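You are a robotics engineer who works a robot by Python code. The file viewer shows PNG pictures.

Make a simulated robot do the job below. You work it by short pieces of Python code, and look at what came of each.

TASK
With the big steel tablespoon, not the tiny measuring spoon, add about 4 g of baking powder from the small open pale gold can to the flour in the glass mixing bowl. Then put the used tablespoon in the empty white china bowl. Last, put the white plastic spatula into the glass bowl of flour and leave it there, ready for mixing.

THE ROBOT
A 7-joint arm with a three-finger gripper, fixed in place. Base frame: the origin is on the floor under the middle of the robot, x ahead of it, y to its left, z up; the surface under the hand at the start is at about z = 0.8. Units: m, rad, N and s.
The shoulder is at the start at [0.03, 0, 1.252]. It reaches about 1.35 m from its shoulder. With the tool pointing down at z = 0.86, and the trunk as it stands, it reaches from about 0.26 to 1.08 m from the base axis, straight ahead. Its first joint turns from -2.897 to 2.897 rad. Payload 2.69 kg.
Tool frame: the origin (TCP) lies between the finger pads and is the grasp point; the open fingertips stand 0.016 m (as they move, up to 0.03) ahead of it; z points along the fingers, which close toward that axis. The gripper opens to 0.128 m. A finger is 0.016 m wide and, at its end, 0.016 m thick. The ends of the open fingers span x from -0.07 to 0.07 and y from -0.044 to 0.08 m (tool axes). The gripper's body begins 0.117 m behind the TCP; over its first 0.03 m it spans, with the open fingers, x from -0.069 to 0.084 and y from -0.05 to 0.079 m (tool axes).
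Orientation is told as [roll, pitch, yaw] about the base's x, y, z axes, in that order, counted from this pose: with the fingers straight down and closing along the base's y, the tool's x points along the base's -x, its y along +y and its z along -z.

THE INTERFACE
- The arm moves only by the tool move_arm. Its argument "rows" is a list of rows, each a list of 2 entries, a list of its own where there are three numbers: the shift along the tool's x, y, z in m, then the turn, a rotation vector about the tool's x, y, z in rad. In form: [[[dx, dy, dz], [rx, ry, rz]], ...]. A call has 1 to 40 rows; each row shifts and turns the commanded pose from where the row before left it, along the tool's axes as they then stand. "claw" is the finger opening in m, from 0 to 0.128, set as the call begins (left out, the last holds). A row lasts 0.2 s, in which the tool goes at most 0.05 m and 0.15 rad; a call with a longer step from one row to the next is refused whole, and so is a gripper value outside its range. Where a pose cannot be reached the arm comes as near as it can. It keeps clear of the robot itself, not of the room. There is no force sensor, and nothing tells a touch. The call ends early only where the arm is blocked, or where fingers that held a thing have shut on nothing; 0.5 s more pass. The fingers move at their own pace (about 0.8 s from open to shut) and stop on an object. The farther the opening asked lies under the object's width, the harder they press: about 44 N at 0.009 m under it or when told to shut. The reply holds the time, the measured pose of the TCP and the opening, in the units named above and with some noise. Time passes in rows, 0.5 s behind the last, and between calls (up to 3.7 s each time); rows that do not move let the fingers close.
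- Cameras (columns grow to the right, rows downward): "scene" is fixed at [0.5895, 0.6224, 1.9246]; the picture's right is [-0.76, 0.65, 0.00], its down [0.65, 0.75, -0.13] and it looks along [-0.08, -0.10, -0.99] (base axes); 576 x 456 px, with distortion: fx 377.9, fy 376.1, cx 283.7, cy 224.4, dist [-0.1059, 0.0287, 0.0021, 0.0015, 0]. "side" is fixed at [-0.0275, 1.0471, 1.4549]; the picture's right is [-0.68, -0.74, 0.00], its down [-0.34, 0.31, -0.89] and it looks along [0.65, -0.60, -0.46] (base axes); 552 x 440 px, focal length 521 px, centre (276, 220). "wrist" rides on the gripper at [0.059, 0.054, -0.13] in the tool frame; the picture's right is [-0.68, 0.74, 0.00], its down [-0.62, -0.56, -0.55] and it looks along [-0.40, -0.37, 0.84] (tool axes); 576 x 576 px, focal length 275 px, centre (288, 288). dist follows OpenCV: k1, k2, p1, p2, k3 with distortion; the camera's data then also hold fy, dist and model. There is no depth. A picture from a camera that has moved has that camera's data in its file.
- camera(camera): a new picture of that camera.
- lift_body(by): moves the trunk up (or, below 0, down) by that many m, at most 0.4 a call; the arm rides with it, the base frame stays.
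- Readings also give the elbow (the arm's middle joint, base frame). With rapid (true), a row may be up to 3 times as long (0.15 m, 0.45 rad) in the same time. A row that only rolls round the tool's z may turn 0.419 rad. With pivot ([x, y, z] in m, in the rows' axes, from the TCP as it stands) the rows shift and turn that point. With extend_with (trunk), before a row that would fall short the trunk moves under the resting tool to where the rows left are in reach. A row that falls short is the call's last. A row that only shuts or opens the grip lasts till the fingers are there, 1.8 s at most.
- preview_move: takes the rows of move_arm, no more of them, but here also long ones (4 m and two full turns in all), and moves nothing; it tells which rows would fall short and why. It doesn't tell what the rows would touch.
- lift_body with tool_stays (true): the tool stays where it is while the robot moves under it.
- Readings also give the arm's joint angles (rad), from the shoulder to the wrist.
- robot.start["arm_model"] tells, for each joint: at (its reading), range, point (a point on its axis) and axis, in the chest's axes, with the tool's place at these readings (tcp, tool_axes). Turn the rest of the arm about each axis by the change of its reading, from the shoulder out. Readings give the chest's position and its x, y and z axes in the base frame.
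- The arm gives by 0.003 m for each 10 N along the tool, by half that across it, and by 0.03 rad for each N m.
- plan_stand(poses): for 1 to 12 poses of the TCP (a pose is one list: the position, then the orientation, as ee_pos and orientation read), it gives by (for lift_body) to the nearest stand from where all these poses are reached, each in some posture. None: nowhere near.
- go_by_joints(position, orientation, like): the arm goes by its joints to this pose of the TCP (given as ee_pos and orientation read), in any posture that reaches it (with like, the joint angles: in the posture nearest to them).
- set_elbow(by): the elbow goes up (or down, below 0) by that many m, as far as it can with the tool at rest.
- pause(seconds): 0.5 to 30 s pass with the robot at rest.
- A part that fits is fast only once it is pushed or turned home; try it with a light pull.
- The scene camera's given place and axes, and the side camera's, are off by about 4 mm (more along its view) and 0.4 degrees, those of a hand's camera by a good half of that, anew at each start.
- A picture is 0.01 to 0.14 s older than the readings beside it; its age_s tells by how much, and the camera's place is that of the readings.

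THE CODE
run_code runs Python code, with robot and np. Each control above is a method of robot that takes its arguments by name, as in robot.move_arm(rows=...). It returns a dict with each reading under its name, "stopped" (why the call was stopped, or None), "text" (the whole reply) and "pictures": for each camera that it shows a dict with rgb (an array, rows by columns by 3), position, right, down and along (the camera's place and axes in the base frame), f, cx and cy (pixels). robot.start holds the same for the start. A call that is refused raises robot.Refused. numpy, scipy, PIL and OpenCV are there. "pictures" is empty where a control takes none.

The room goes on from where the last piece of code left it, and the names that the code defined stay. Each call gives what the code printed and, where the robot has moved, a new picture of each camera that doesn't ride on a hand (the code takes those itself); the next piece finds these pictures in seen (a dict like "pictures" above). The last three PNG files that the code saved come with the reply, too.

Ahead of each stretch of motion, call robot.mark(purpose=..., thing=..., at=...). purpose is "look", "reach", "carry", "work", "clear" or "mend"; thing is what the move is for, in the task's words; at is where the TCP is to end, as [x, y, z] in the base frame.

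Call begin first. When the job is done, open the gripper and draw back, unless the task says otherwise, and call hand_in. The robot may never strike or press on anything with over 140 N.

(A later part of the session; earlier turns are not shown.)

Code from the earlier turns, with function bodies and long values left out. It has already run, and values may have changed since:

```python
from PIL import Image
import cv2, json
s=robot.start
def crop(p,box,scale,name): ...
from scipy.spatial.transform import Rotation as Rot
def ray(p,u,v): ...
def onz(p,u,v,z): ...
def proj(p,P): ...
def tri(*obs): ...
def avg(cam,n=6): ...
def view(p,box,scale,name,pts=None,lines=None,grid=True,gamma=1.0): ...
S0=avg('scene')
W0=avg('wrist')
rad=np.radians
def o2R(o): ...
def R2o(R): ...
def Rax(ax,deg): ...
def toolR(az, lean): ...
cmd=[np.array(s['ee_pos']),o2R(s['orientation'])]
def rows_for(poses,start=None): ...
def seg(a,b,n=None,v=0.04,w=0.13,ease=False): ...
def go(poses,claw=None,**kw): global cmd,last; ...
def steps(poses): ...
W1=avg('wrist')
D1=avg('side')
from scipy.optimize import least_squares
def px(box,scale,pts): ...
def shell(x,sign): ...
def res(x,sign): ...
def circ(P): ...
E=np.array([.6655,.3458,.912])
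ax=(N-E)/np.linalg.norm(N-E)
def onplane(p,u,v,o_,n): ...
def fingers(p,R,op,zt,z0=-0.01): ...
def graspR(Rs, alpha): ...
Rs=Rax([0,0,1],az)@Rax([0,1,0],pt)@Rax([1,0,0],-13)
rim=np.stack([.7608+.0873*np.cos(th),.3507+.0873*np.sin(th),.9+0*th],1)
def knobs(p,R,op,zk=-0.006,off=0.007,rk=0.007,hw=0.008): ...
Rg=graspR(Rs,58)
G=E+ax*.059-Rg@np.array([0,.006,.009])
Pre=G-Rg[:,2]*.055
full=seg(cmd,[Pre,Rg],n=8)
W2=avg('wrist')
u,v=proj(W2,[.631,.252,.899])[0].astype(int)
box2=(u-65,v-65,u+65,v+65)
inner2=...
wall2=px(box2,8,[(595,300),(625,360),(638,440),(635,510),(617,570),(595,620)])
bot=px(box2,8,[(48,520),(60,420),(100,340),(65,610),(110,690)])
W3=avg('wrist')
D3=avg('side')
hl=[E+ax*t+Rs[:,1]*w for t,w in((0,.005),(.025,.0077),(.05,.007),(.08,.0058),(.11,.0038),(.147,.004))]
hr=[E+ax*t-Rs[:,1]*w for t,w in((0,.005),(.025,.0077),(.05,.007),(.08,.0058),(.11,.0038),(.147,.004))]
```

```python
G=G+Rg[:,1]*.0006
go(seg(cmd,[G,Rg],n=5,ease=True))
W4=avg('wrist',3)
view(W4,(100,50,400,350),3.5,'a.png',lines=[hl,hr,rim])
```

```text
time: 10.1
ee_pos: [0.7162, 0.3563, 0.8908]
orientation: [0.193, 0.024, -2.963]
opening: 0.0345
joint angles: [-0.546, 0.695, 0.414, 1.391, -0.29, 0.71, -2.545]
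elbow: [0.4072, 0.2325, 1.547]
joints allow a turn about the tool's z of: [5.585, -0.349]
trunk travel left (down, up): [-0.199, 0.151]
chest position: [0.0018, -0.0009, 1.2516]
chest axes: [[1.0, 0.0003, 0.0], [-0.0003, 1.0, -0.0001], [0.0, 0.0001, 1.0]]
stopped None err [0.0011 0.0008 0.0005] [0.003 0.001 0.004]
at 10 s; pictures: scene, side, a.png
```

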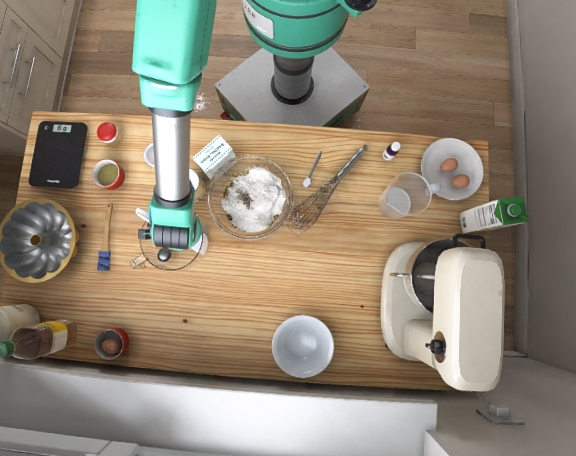

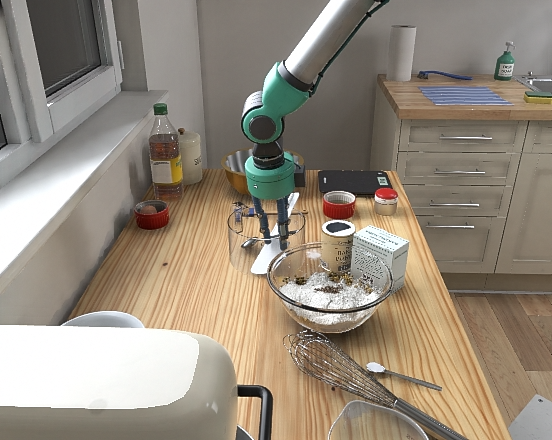

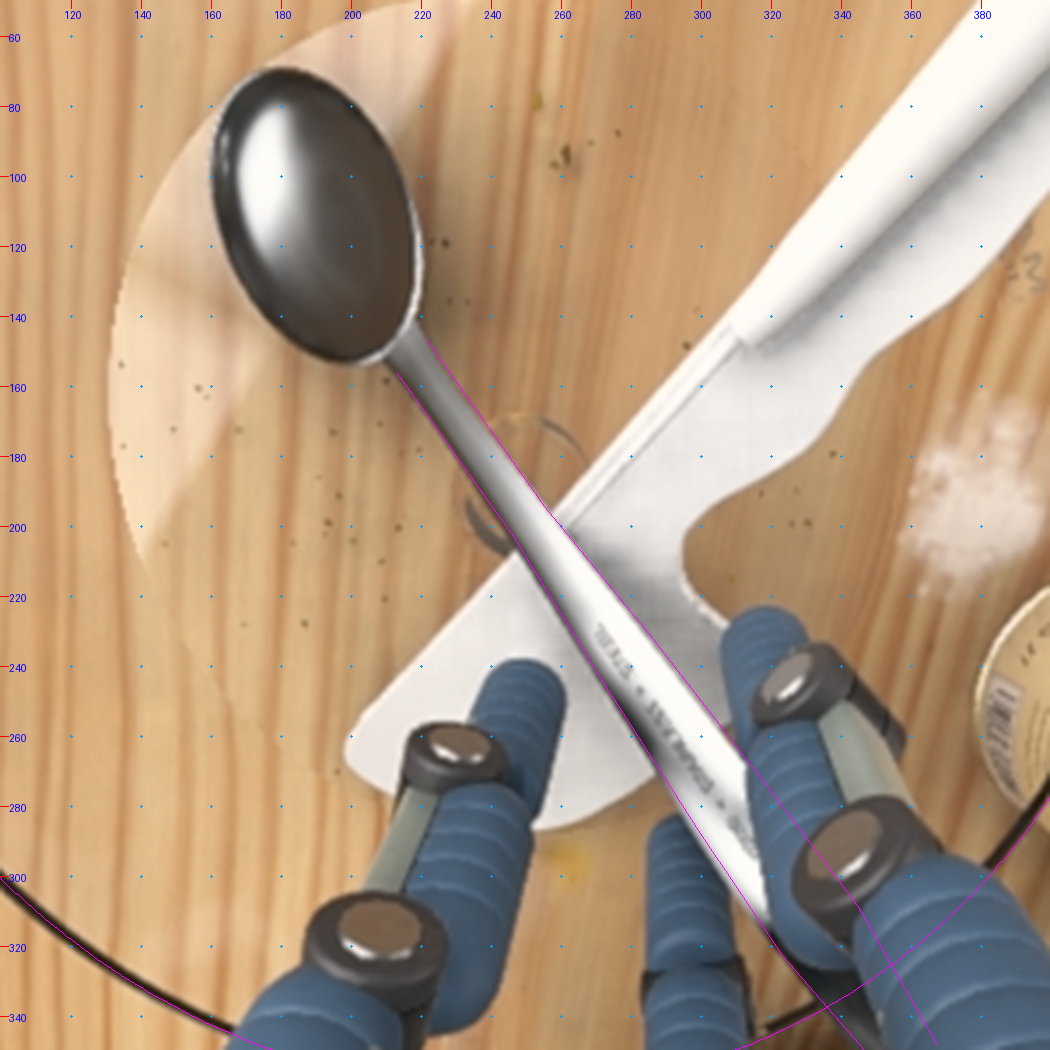

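```python
go([cmd]*3,claw=0.013)
W5=avg('wrist',4);D5=avg('side',3)
view(W5,(100,50,400,350),3.5,'a.png',lines=[hl,hr,rim])
view(D5,(230,190,330,280),9,'b.png',lines=[hl,hr])
```

```text
time: 11.4
ee_pos: [0.7148, 0.357, 0.8905]
orientation: [0.196, 0.026, -2.961]
opening: 0.0221
joint angles: [-0.548, 0.695, 0.415, 1.391, -0.298, 0.71, -2.536]
elbow: [0.4086, 0.2319, 1.5464]
joints allow a turn about the tool's z of: [5.585, -0.349]
trunk travel left (down, up): [-0.199, 0.151]
chest position: [0.0018, -0.0009, 1.2516]
chest axes: [[1.0, 0.0003, 0.0], [-0.0003, 1.0, -0.0001], [0.0, 0.0001, 1.0]]
stopped None err [-0.0003  0.0015  0.0002] [ 0.001 -0.002  0.006]
at 11 s; pictures: scene, side, a.png, b.png
```

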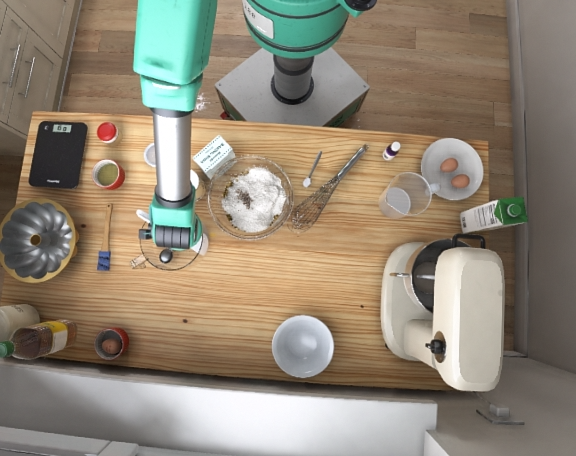

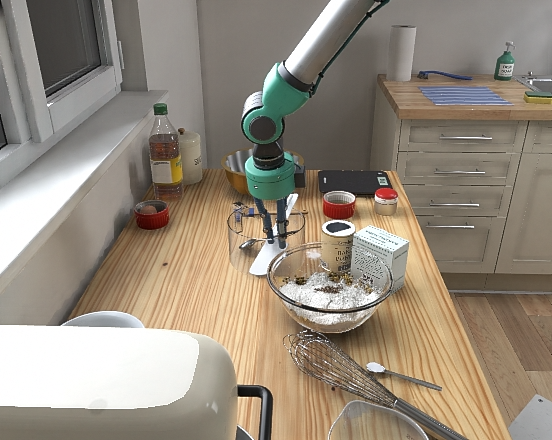

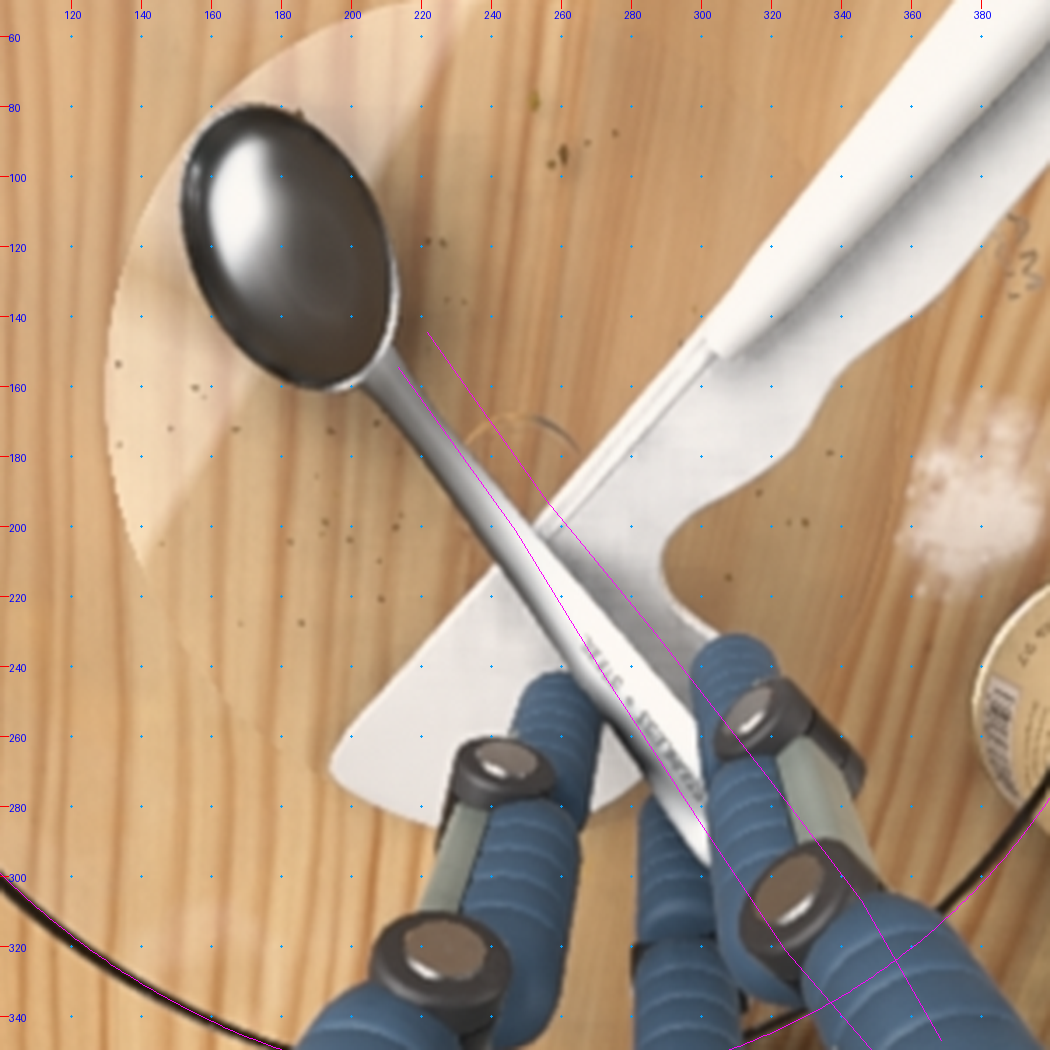

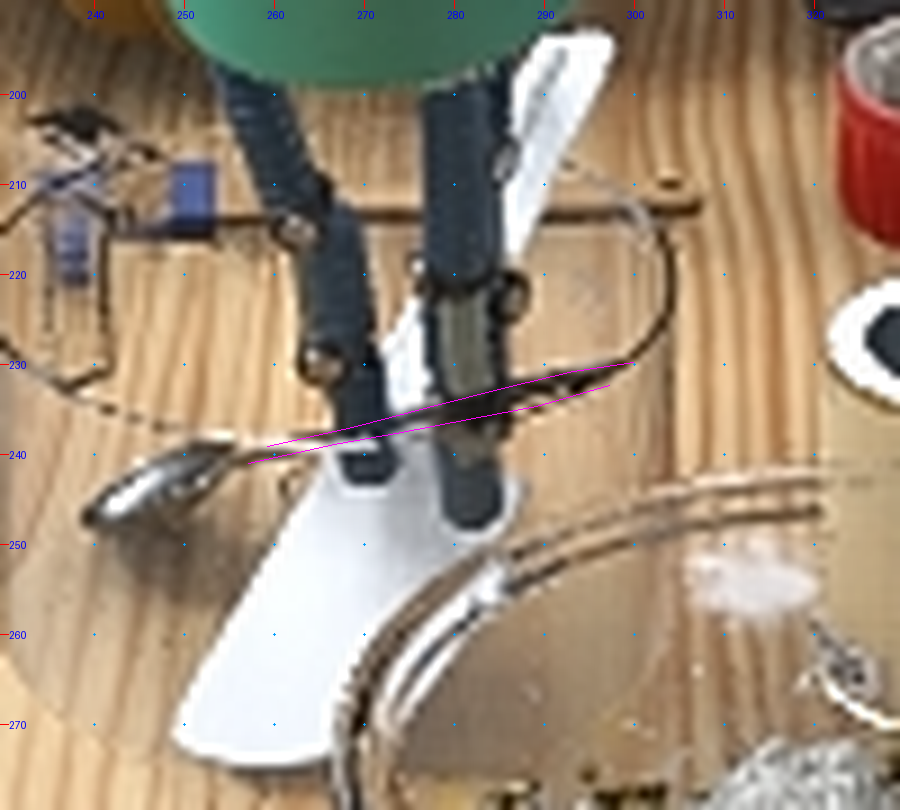

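```python
def outline(p,c,rmax,n=36):
    # steel is grey, wood is saturated: walk outward to the edge
    a=np.asarray(p['rgb'],np.float32); sat=a[...,0]-a[...,2]
    from scipy.ndimage import map_coordinates as mc
    out=[]
    for t in np.linspace(0,2*np.pi,n,endpoint=False):
        r=np.arange(3,rmax,.1);u=c[0]+r*np.cos(t);v=c[1]+r*np.sin(t)
        sv=mc(sat,[v,u],order=1);i=np.where(sv>46)[0]
        if len(i): out.append((u[i[0]],v[i[0]]))
    out=np.array(out,np.float32)
    for k in range(4):
        e=cv2.fitEllipse(out);(cx,cy),(A,B),an=e
        Rr=np.array([[np.cos(rad(an)),np.sin(rad(an))],[-np.sin(rad(an)),np.cos(rad(an))]])
        q=(out-[cx,cy])@Rr.T;d=np.abs(np.hypot(q[:,0]/A*2,q[:,1]/B*2)-1)
        out=out[d<max(0.02,0.6*d.max())]
    return out
obs=[(W1,outline(W1,(226.8,102.8),26)),(W2,outline(W2,(208.5,100.5),30)),(W3,outline(W3,(208.5,110),42)),(W4,outline(W4,(190,111),52))]
print([len(o) for p,o in obs])
def rimpts(c,R,a,b,n=120):
    th=np.linspace(0,2*np.pi,n);return np.stack([a*np.cos(th),b*np.sin(th),0*th],1)@R.T+c
def Rspoon(a,p,r=0): return Rax([0,0,1],a)@Rax([0,1,0],p)@Rax([1,0,0],r)
def eres(c,R,a,b,obs):
    out=[]
    for p,o in obs:
        h=proj(p,rimpts(c,R,a,b,400)).astype(np.float32)
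        out+=[cv2.pointPolygonTest(h,tuple(map(float,q)),True) for q in o]
    return np.array(out)
x0=np.r_[.8194,.3544,.821,5,29,-15,.028,.0193];sc=np.r_[[.001]*3,[1]*3,.001,.001]
def F(y):
    x=x0+(y-10)*sc;return eres(x[:3],Rspoon(*x[3:6]),x[6],x[7],obs)
f=least_squares(F,10*np.ones(8),diff_step=0.003);xs=x0+(f.x-10)*sc;np.set_printoptions(suppress=True);print(xs.round(4),f.cost)
A_,B_=xs[6:8]
o5=outline(W5,(182,120),54)
x0=xs[:6].copy();x0[3]+=2;sc=sc[:6]
def F(y):
    x=x0+(y-10)*sc;R=Rspoon(*x[3:6]);return np.r_[eres(x[:3],R,A_,B_,[(W5,o5)]),proj(W5,x[:3]-R[:,0]*A_)[0]-[207.3,154]]
f=least_squares(F,10*np.ones(6),diff_step=0.003);x5=x0+(f.x-10)*sc;print(x5.round(4),f.cost)
print(proj(W4,xs[:3]-Rspoon(*xs[3:6])[:,0]*A_))
R5=Rspoon(*x5[3:6])
view(W5,(100,50,400,350),3.5,'a.png',lines=[rimpts(x5[:3],R5,A_,B_),[x5[:3]+R5[:,0]*A_,x5[:3]-R5[:,0]*.18]])
view(D5,(230,190,330,280),9,'b.png',lines=[rimpts(x5[:3],R5,A_,B_),[x5[:3]+R5[:,0]*A_,x5[:3]-R5[:,0]*.18]])
```

```text
[16, 22, 29, 27]
[ 0.82    0.3544  0.8192 -0.9854 24.7009 -6.4712  0.0288  0.0188] 29.943782129692032
[ 0.8171  0.3608  0.8328  5.486  31.5105 -6.557 ] 2.291653333762953
[[214.66454875 151.82029795]]
at 11 s; pictures: a.png, b.png
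```

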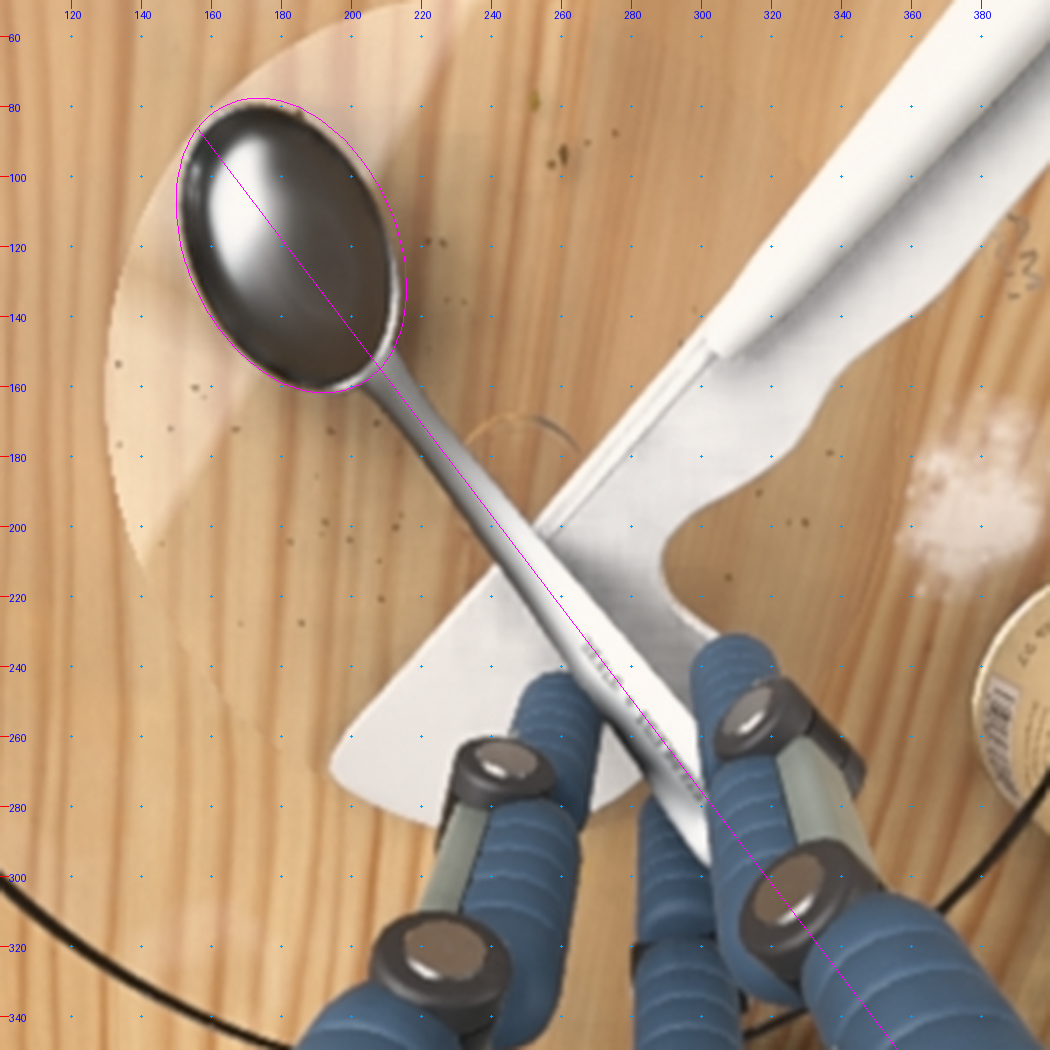

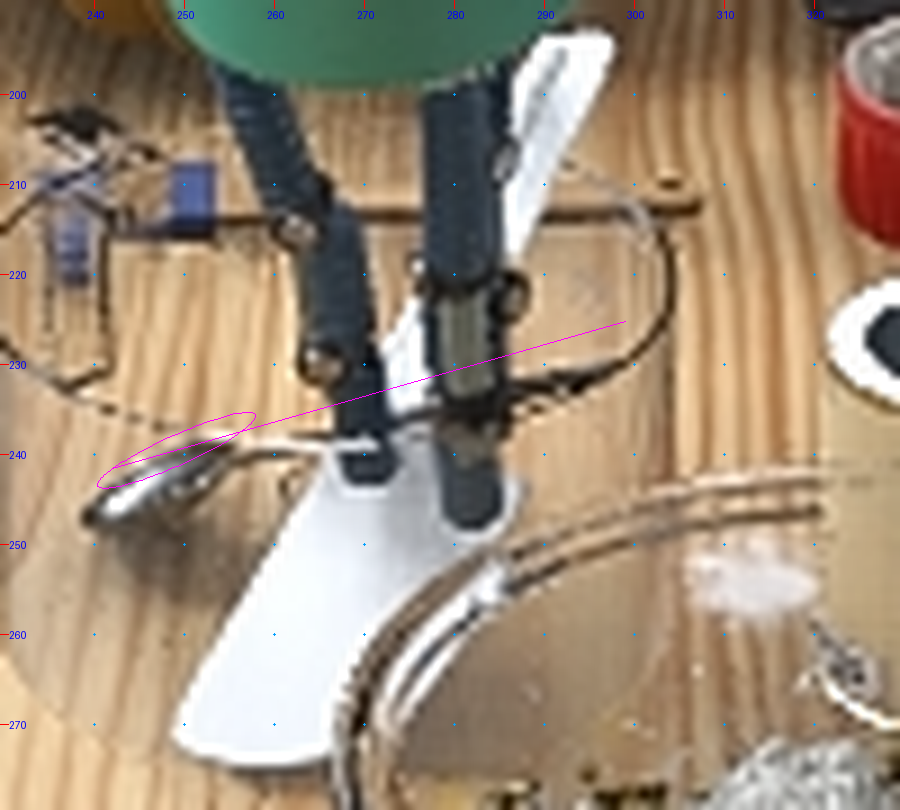

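```python
pm=np.array(last['ee_pos']);Rm=o2R(last['orientation'])
# spoon frame in the tool frame
cT=Rm.T@(np.array([.820,.364,.821])-pm);RT=Rm.T@Rspoon(7.5,29.5,-11);A_,B_=.028,.0193
print(cT,RT)
def tool_from_tip(tip,Rsp):
    R=Rsp@RT.T; c=np.array(tip)-Rsp[:,0]*A_; return (c-R@cT,R)
def tip_of(pose): 
    return pose[0]+pose[1]@(cT+RT[:,0]*A_)
CAN=np.array([.631,.2516,0]);AZ=-194.2;U=np.array([np.cos(rad(AZ)),np.sin(rad(AZ)),0]);Z=np.array([0,0,1.])
tip0=tip_of(cmd);print(tip0)
Rc=cmd[1]@RT;e0=Rot.from_matrix(Rc).as_euler('ZYX',degrees=True);print(e0)
lift=[tool_from_tip(tip0+d,Rspoon(*(e0+de))) for d,de in (([0,0,.006],[0,0,0]),([-.001,0,.02],[0,0,0]),([-.004,0,.045],[0,0,0]),([-.009,-.001,.075],[-1,0,0]),([-.015,-.004,.105],[-4,1,1]),([-.022,-.01,.13],[-9,2,2]))]
a=lift[-1];e1=e0+[-9,2,2];t1=tip_of(a)
tipE=CAN+U*-.010+Z*.925;eE=np.array([AZ,80,0])
n=27;ts=np.arange(1,n+1)/n;ts=ts+0.12*ts*ts*(1-ts)*3*ts
turn=[]
pE=tool_from_tip(tipE,Rspoon(*eE))[0]
for t in ts:
    Rsp=Rspoon(*(e1+(eE-e1)*t));R=Rsp@RT.T
    p=a[0]+(pE-a[0])*t+Z*0.04*4*t*(1-t)
    turn.append((p,R))
path=lift+turn
for q in path[::3]: print(q[0].round(3),tip_of(q).round(3),Rot.from_matrix(q[1]@RT).as_euler('ZYX',degrees=True).round(0))
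print(steps(path))
more=[tool_from_tip(CAN+U*u+Z*z,Rspoon(AZ,p)) for u,z,p in ((-.015,.81,85),(.03,.81,60),(.03,.855,38),(-.03,.92,35),(-.02,.94,0))]
print(robot.preview_move(rows=rows_for(path+more))['text'])
```

```text
[ 0.10290427 -0.00228154  0.07315597] [[ 0.85618592 -0.04938511  0.51430222]
 [-0.0578619  -0.99832449  0.00046311]
 [ 0.51341763 -0.03015501 -0.85760889]]
[0.84440147 0.36492888 0.80679451]
[  7.16005081  29.60716698 -11.02180072]
[0.715 0.356 0.896] [0.844 0.365 0.813] [  7.  30. -11.]
[0.706 0.357 0.965] [0.835 0.364 0.882] [  6.  30. -11.]
[0.695 0.361 1.033] [0.816 0.335 0.941] [-9. 33. -9.]
[0.69  0.347 1.053] [0.785 0.283 0.95 ] [-31.  39.  -8.]
[0.686 0.332 1.07 ] [0.744 0.246 0.956] [-53.  44.  -7.]
[0.681 0.318 1.083] [0.698 0.228 0.959] [-75.  50.  -6.]
[0.676 0.302 1.092] [0.659 0.226 0.959] [-98.  56.  -4.]
[0.671 0.287 1.096] [0.633 0.236 0.956] [-122.   62.   -3.]
[0.666 0.273 1.095] [0.623 0.248 0.949] [-144.   67.   -2.]
[0.662 0.259 1.091] [0.626 0.255 0.941] [-166.   73.   -1.]
[0.658 0.247 1.083] [0.635 0.253 0.931] [176.  77.  -0.]
(33, np.float64(0.03289044343095536), np.float64(0.14494811619943684))
would fall short: row 36, 37, 38 (row 36: joint 5 at its end (1 is at the shoulder); short by 0.009 m and 0.087 rad; another posture of the arm reaches the last pose; with extend_with the robot looks for a place from which the rows are in reach)
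at 11 s; pictures: scene, side
```

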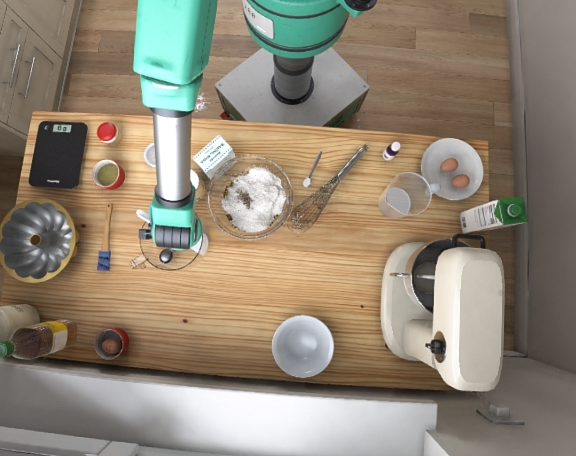

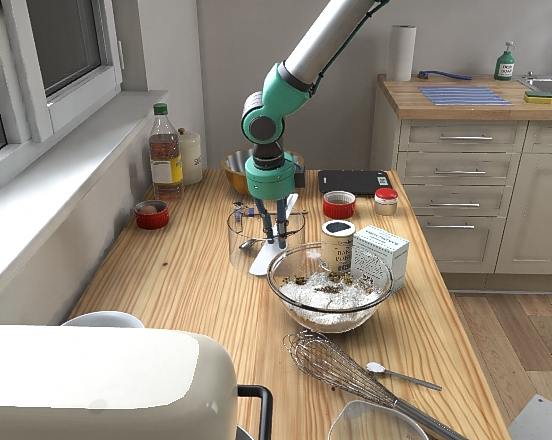

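```python
AM=s['arm_model']
def fk(q):
    R=np.eye(3);t=np.zeros(3);pts=[];axs=[]
    for i in range(7):
        pt_=np.array(AM['point'][i]);a_=np.array(AM['axis'][i]);a_=a_/np.linalg.norm(a_)
        pts.append(R@pt_+t);axs.append(R@a_)
        Ri=Rot.from_rotvec(a_*(q[i]-AM['at'][i])).as_matrix()
        t=t+R@(pt_-Ri@pt_);R=R@Ri
    ch=np.array(last['chest position'])
    p=R@np.array(AM['tcp'])+t
    J=np.array([np.r_[np.cross(a_,p-c_),a_] for a_,c_ in zip(axs,pts)]).T
    return p+ch,R@np.array(AM['tool_axes']).T,J,np.array(pts)+ch
def simq(poses,q=None):
    q=np.array(last['joint angles'] if q is None else q,float);out=[];prev=cmd
    for P in poses:
        for p,R in seg(prev,P,v=.01,w=.03):
            for k in range(3):
                p_,R_,J,_=fk(q);e=np.r_[p-p_,Rot.from_matrix(R@R_.T).as_rotvec()]
                q=q+J.T@np.linalg.solve(J@J.T+1e-5*np.eye(6),e)
        out.append(q.copy());prev=P
    return np.array(out)
def resample(fn,n,wrot=0.25,N=600):
    tt=np.linspace(0,1,N);P=[fn(t) for t in tt]
    d=[np.hypot(np.linalg.norm(b[0]-a[0]),wrot*Rot.from_matrix(b[1]@a[1].T).magnitude()) for a,b in zip(P,P[1:])]
    c=np.r_[0,np.cumsum(d)];return [fn(np.interp(c[-1]*k/n,c,tt)) for k in range(1,n+1)]
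def fn(t):
    ta=1-(1-t)**1.7; tp=t**3
    Rsp=Rspoon(*(e1+(eE-e1)*np.array([ta,tp,ta])))
    return (a[0]+(pE-a[0])*t+Z*0.03*4*t*(1-t),Rsp@RT.T)
path=lift+resample(fn,26)
Q=simq(path+more)
for q,j in list(zip(path+more,Q))[::2]+list(zip(more,Q[-5:])): print(q[0].round(3),tip_of(q).round(3),Rot.from_matrix(q[1]@RT).as_euler('ZYX',degrees=True).round(0),j.round(2))
print(steps(path))
print(robot.preview_move(rows=rows_for(path+more))['text'])
```

```text
[0.715 0.356 0.896] [0.844 0.365 0.813] [  7.  30. -11.] [-0.55  0.69  0.41  1.4  -0.29  0.72 -2.54]
[0.711 0.356 0.935] [0.84  0.365 0.852] [  7.  30. -11.] [-0.55  0.63  0.4   1.42 -0.28  0.75 -2.55]
[0.701 0.361 0.998] [0.829 0.361 0.912] [  3.  31. -10.] [-0.56  0.57  0.37  1.45 -0.22  0.85 -2.53]
[0.695 0.362 1.029] [0.819 0.334 0.941] [-10.  32.  -9.] [-0.54  0.55  0.35  1.44 -0.15  0.92 -2.36]
[0.693 0.356 1.038] [0.804 0.294 0.949] [-26.  32.  -8.] [-0.52  0.54  0.34  1.44 -0.09  0.95 -2.12]
[0.691 0.349 1.046] [0.78  0.259 0.957] [-43.  32.  -7.] [-0.5   0.53  0.34  1.44 -0.04  0.96 -1.88]
[0.689 0.342 1.053] [0.748 0.231 0.964] [-59.  32.  -6.] [-0.48  0.51  0.34  1.46  0.01  0.96 -1.65]
[0.686 0.335 1.06 ] [0.712 0.212 0.97 ] [-75.  32.  -6.] [-0.46  0.48  0.35  1.49  0.05  0.94 -1.41]
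[0.684 0.327 1.067] [0.675 0.203 0.975] [-92.  33.  -5.] [-0.44  0.45  0.36  1.52  0.1   0.9  -1.16]
[0.681 0.318 1.073] [0.638 0.204 0.979] [-108.   34.   -4.] [-0.42  0.41  0.37  1.56  0.14  0.84 -0.92]
[0.678 0.309 1.078] [0.607 0.214 0.98 ] [-124.   36.   -3.] [-0.4   0.36  0.38  1.61  0.16  0.77 -0.67]
[0.675 0.3   1.083] [0.584 0.231 0.979] [-140.   39.   -3.] [-0.4   0.31  0.4   1.68  0.17  0.66 -0.41]
[0.672 0.289 1.086] [0.572 0.25  0.975] [-156.   43.   -2.] [-0.4   0.25  0.42  1.75  0.12  0.53 -0.09]
[0.668 0.276 1.087] [0.574 0.267 0.965] [-171.   49.   -1.] [-0.43  0.18  0.45  1.82 -0.1   0.37  0.39]
[0.663 0.263 1.086] [0.591 0.273 0.95 ] [176.  58.  -0.] [-0.48  0.01  0.7   1.77 -0.75  0.31  1.27]
[0.658 0.247 1.082] [0.622 0.261 0.932] [167.  72.  -0.] [-0.56 -0.29  1.19  1.54 -1.32  0.47  1.97]
[0.648 0.242 0.964] [0.646 0.248 0.81 ] [166.  85.   0.] [-0.64 -0.36  1.68  1.26 -1.8   0.67  2.52]
[0.712 0.226 0.957] [0.602 0.259 0.855] [166.  38.  -0.] [-0.34  0.51  0.34  1.72 -0.1   0.45  0.72]
[0.798 0.204 0.95 ] [0.65  0.247 0.94 ] [166.   0.   0.] [-0.18  1.    0.12  1.15  0.25  1.37  0.37]
[0.648 0.242 0.964] [0.646 0.248 0.81 ] [166.  85.   0.] [-0.64 -0.36  1.68  1.26 -1.8   0.67  2.52]
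[0.667 0.237 0.948] [0.602 0.259 0.81 ] [166.  60.  -0.] [-0.48  0.02  1.09  1.5  -1.22  0.33  1.91]
[0.712 0.226 0.957] [0.602 0.259 0.855] [166.  38.  -0.] [-0.34  0.51  0.34  1.72 -0.1   0.45  0.72]
[0.776 0.21  1.016] [0.66  0.244 0.92 ] [166.  35.  -0.] [-0.28  0.56  0.26  1.59 -0.02  0.66  0.59]
[0.798 0.204 0.95 ] [0.65  0.247 0.94 ] [166.   0.   0.] [-0.18  1.    0.12  1.15  0.25  1.37  0.37]
(32, np.float64(0.03289044343095536), np.float64(0.1461934457488746))
every row is in reach
at 11 s; pictures: scene, side
```

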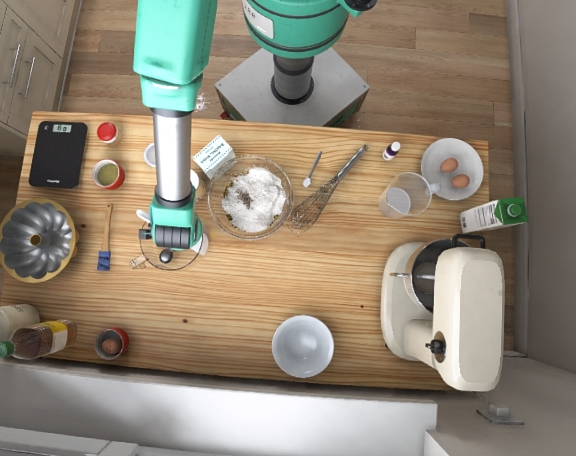

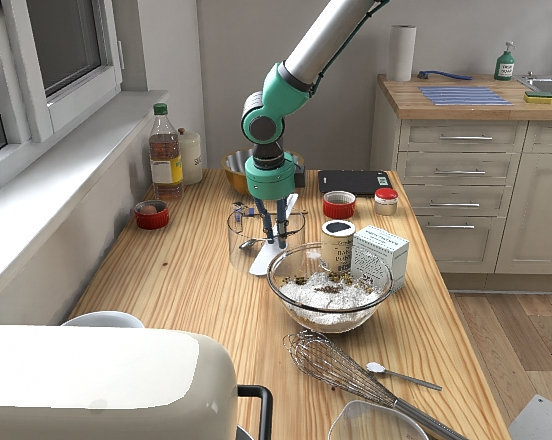

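```python
robot.mark(purpose='carry',thing='big steel tablespoon',at=pE.tolist())
go(path[:21])
W6=avg('wrist');D6=avg('side',10);S6=avg('scene')
def meas(): return (np.array(last['ee_pos']),o2R(last['orientation']))
def spoonlines(pose):
    c=pose[0]+pose[1]@cT;R=pose[1]@RT
    return [rimpts(c,R,A_,B_),[c+R[:,0]*A_,c-R[:,0]*.179]]
M6=meas()
view(W6,(100,50,400,350),3.5,'a.png',lines=spoonlines(M6))
u,v=proj(D6,M6[0]+M6[1]@cT*.5)[0].astype(int);box6=(u-45,v-40,u+45,v+40);print(box6)
view(D6,box6,11,'b.png',lines=spoonlines(M6)+fingers(*M6,.022,.025,.025))
view(D6,box6,11,'c.png',grid=False)
```

```text
time: 16.1
ee_pos: [0.6779, 0.3094, 1.0769]
orientation: [0.084, -0.084, 0.955]
opening: 0.0221
joint angles: [-0.4, 0.353, 0.398, 1.6, 0.166, 0.771, -0.675]
elbow: [0.3207, 0.1228, 1.6827]
joints allow a turn about the tool's z of: [3.665, -2.269]
trunk travel left (down, up): [-0.199, 0.151]
chest position: [0.0022, -0.0009, 1.2516]
chest axes: [[1.0, 0.0003, -0.0004], [-0.0003, 1.0, -0.0001], [0.0004, 0.0001, 1.0]]
stopped None err [-0.0004  0.0001 -0.0016] [ 0.001  0.003 -0.   ]
(np.int64(285), np.int64(130), np.int64(375), np.int64(210))
at 16 s; pictures: scene, side, a.png, b.png, c.png
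```

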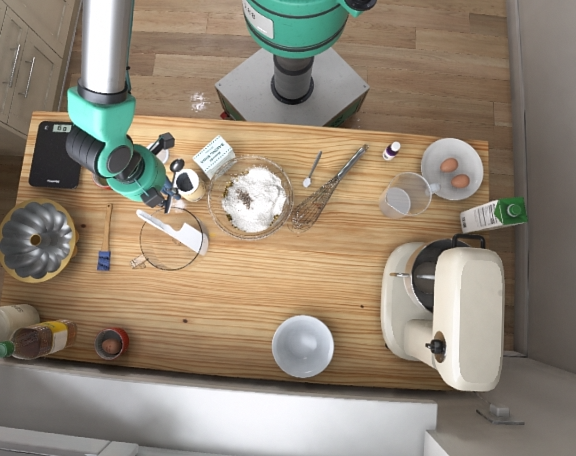

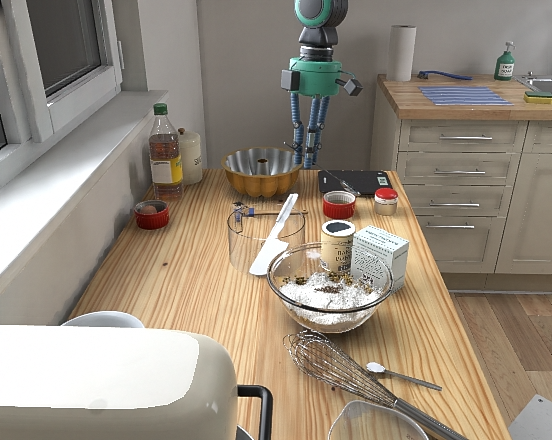

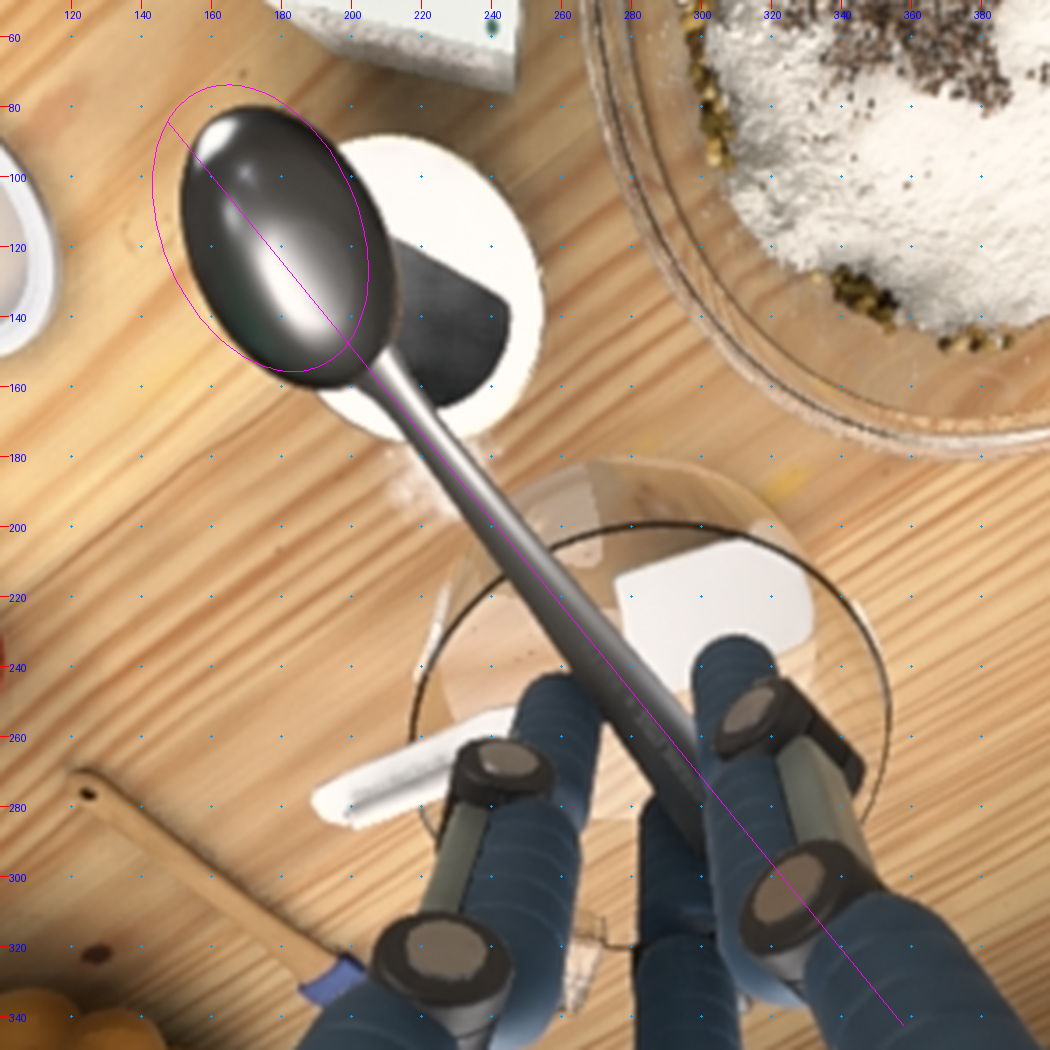

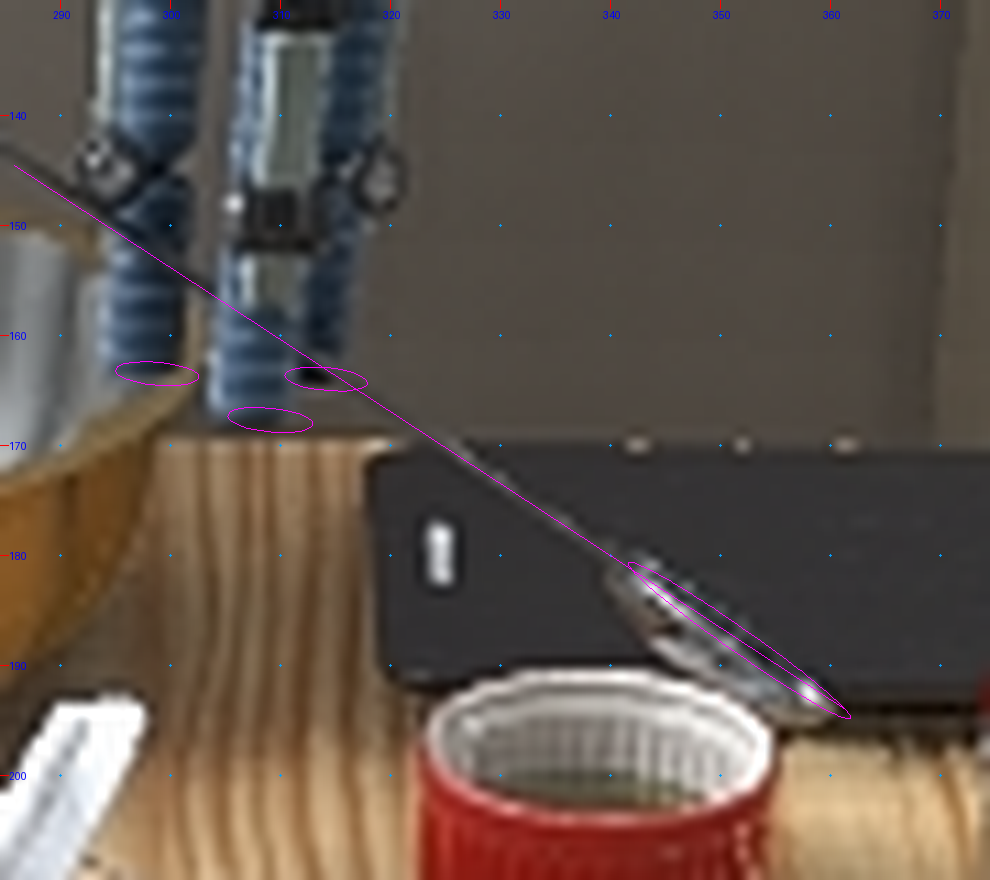

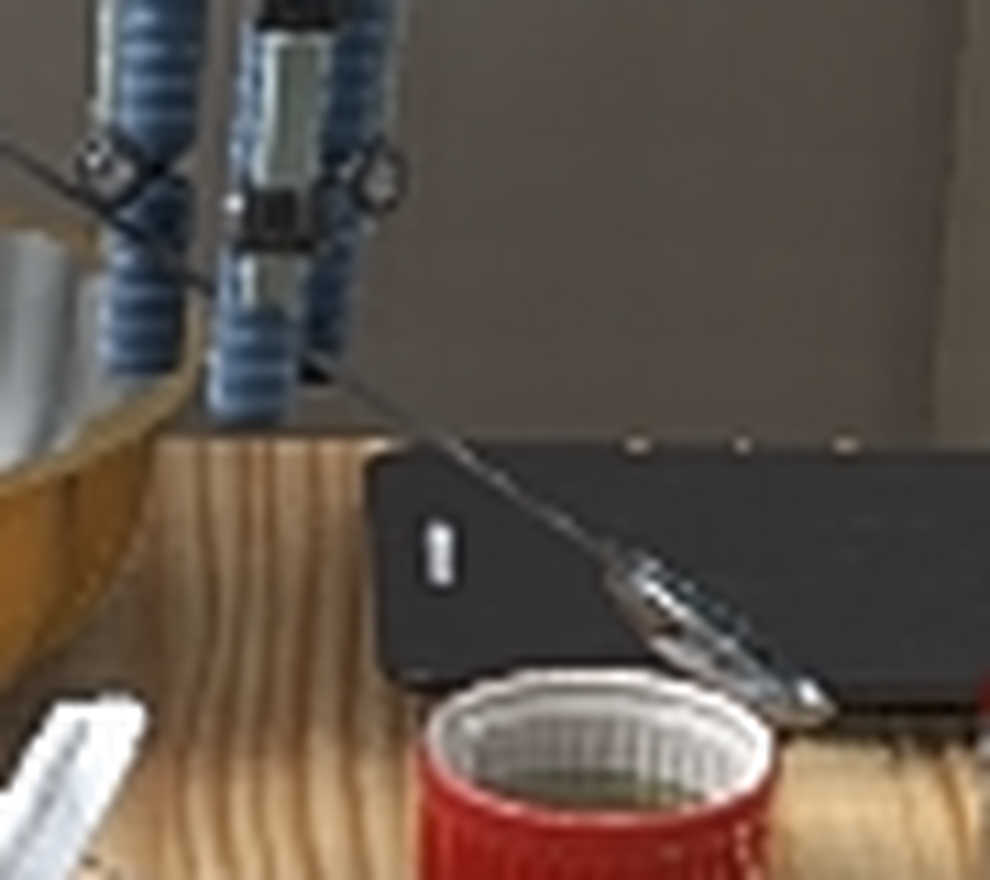

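```python
X0,Y0,RES=0.2,-0.1,0.001;NX,NY=950,1100
gx,gy=np.meshgrid(X0+RES*np.arange(NX),Y0+RES*np.arange(NY))
def fproj(p,P):
    P=np.atleast_2d(P)-p['position'];z=P@p['along'];x=P@p['right']/z;y=P@p['down']/z
    if 'dist' in p:
        k1,k2,p1,p2,_=p['dist'];r2=x*x+y*y;g=1+k1*r2+k2*r2*r2
        x,y=x*g+2*p1*x*y+p2*(r2+2*x*x),y*g+p1*(r2+2*y*y)+2*p2*x*y
    o=np.stack([p['cx']+p['f']*x,p['cy']+p.get('fy',p['f'])*y],1);o[z<0.02]=-1e4;return o
def ortho(p,z=.8):
    uv=fproj(p,np.stack([gx.ravel(),gy.ravel(),z+0*gx.ravel()],1)).astype(np.float32).reshape(NY,NX,2)
    return cv2.remap(np.asarray(p['rgb'],np.float32),uv[...,0],uv[...,1],cv2.INTER_CUBIC)
pics=dict(W1=W1,W2=W2,W3=W3,W4=W4,W6=W6,W0=W0,S=S0,D=D6)
O={k:ortho(p) for k,p in pics.items()}
Image.fromarray(np.clip(np.hstack([O['W1'],O['W6']]),0,255).astype(np.uint8)).save('a.png')
Image.fromarray(np.clip(np.hstack([O['S'],O['D']]),0,255).astype(np.uint8)).save('b.png')
view(W6,(0,0,576,576),1.8,'c.png')
```

```text
at 16 s; pictures: a.png, b.png, c.png
```

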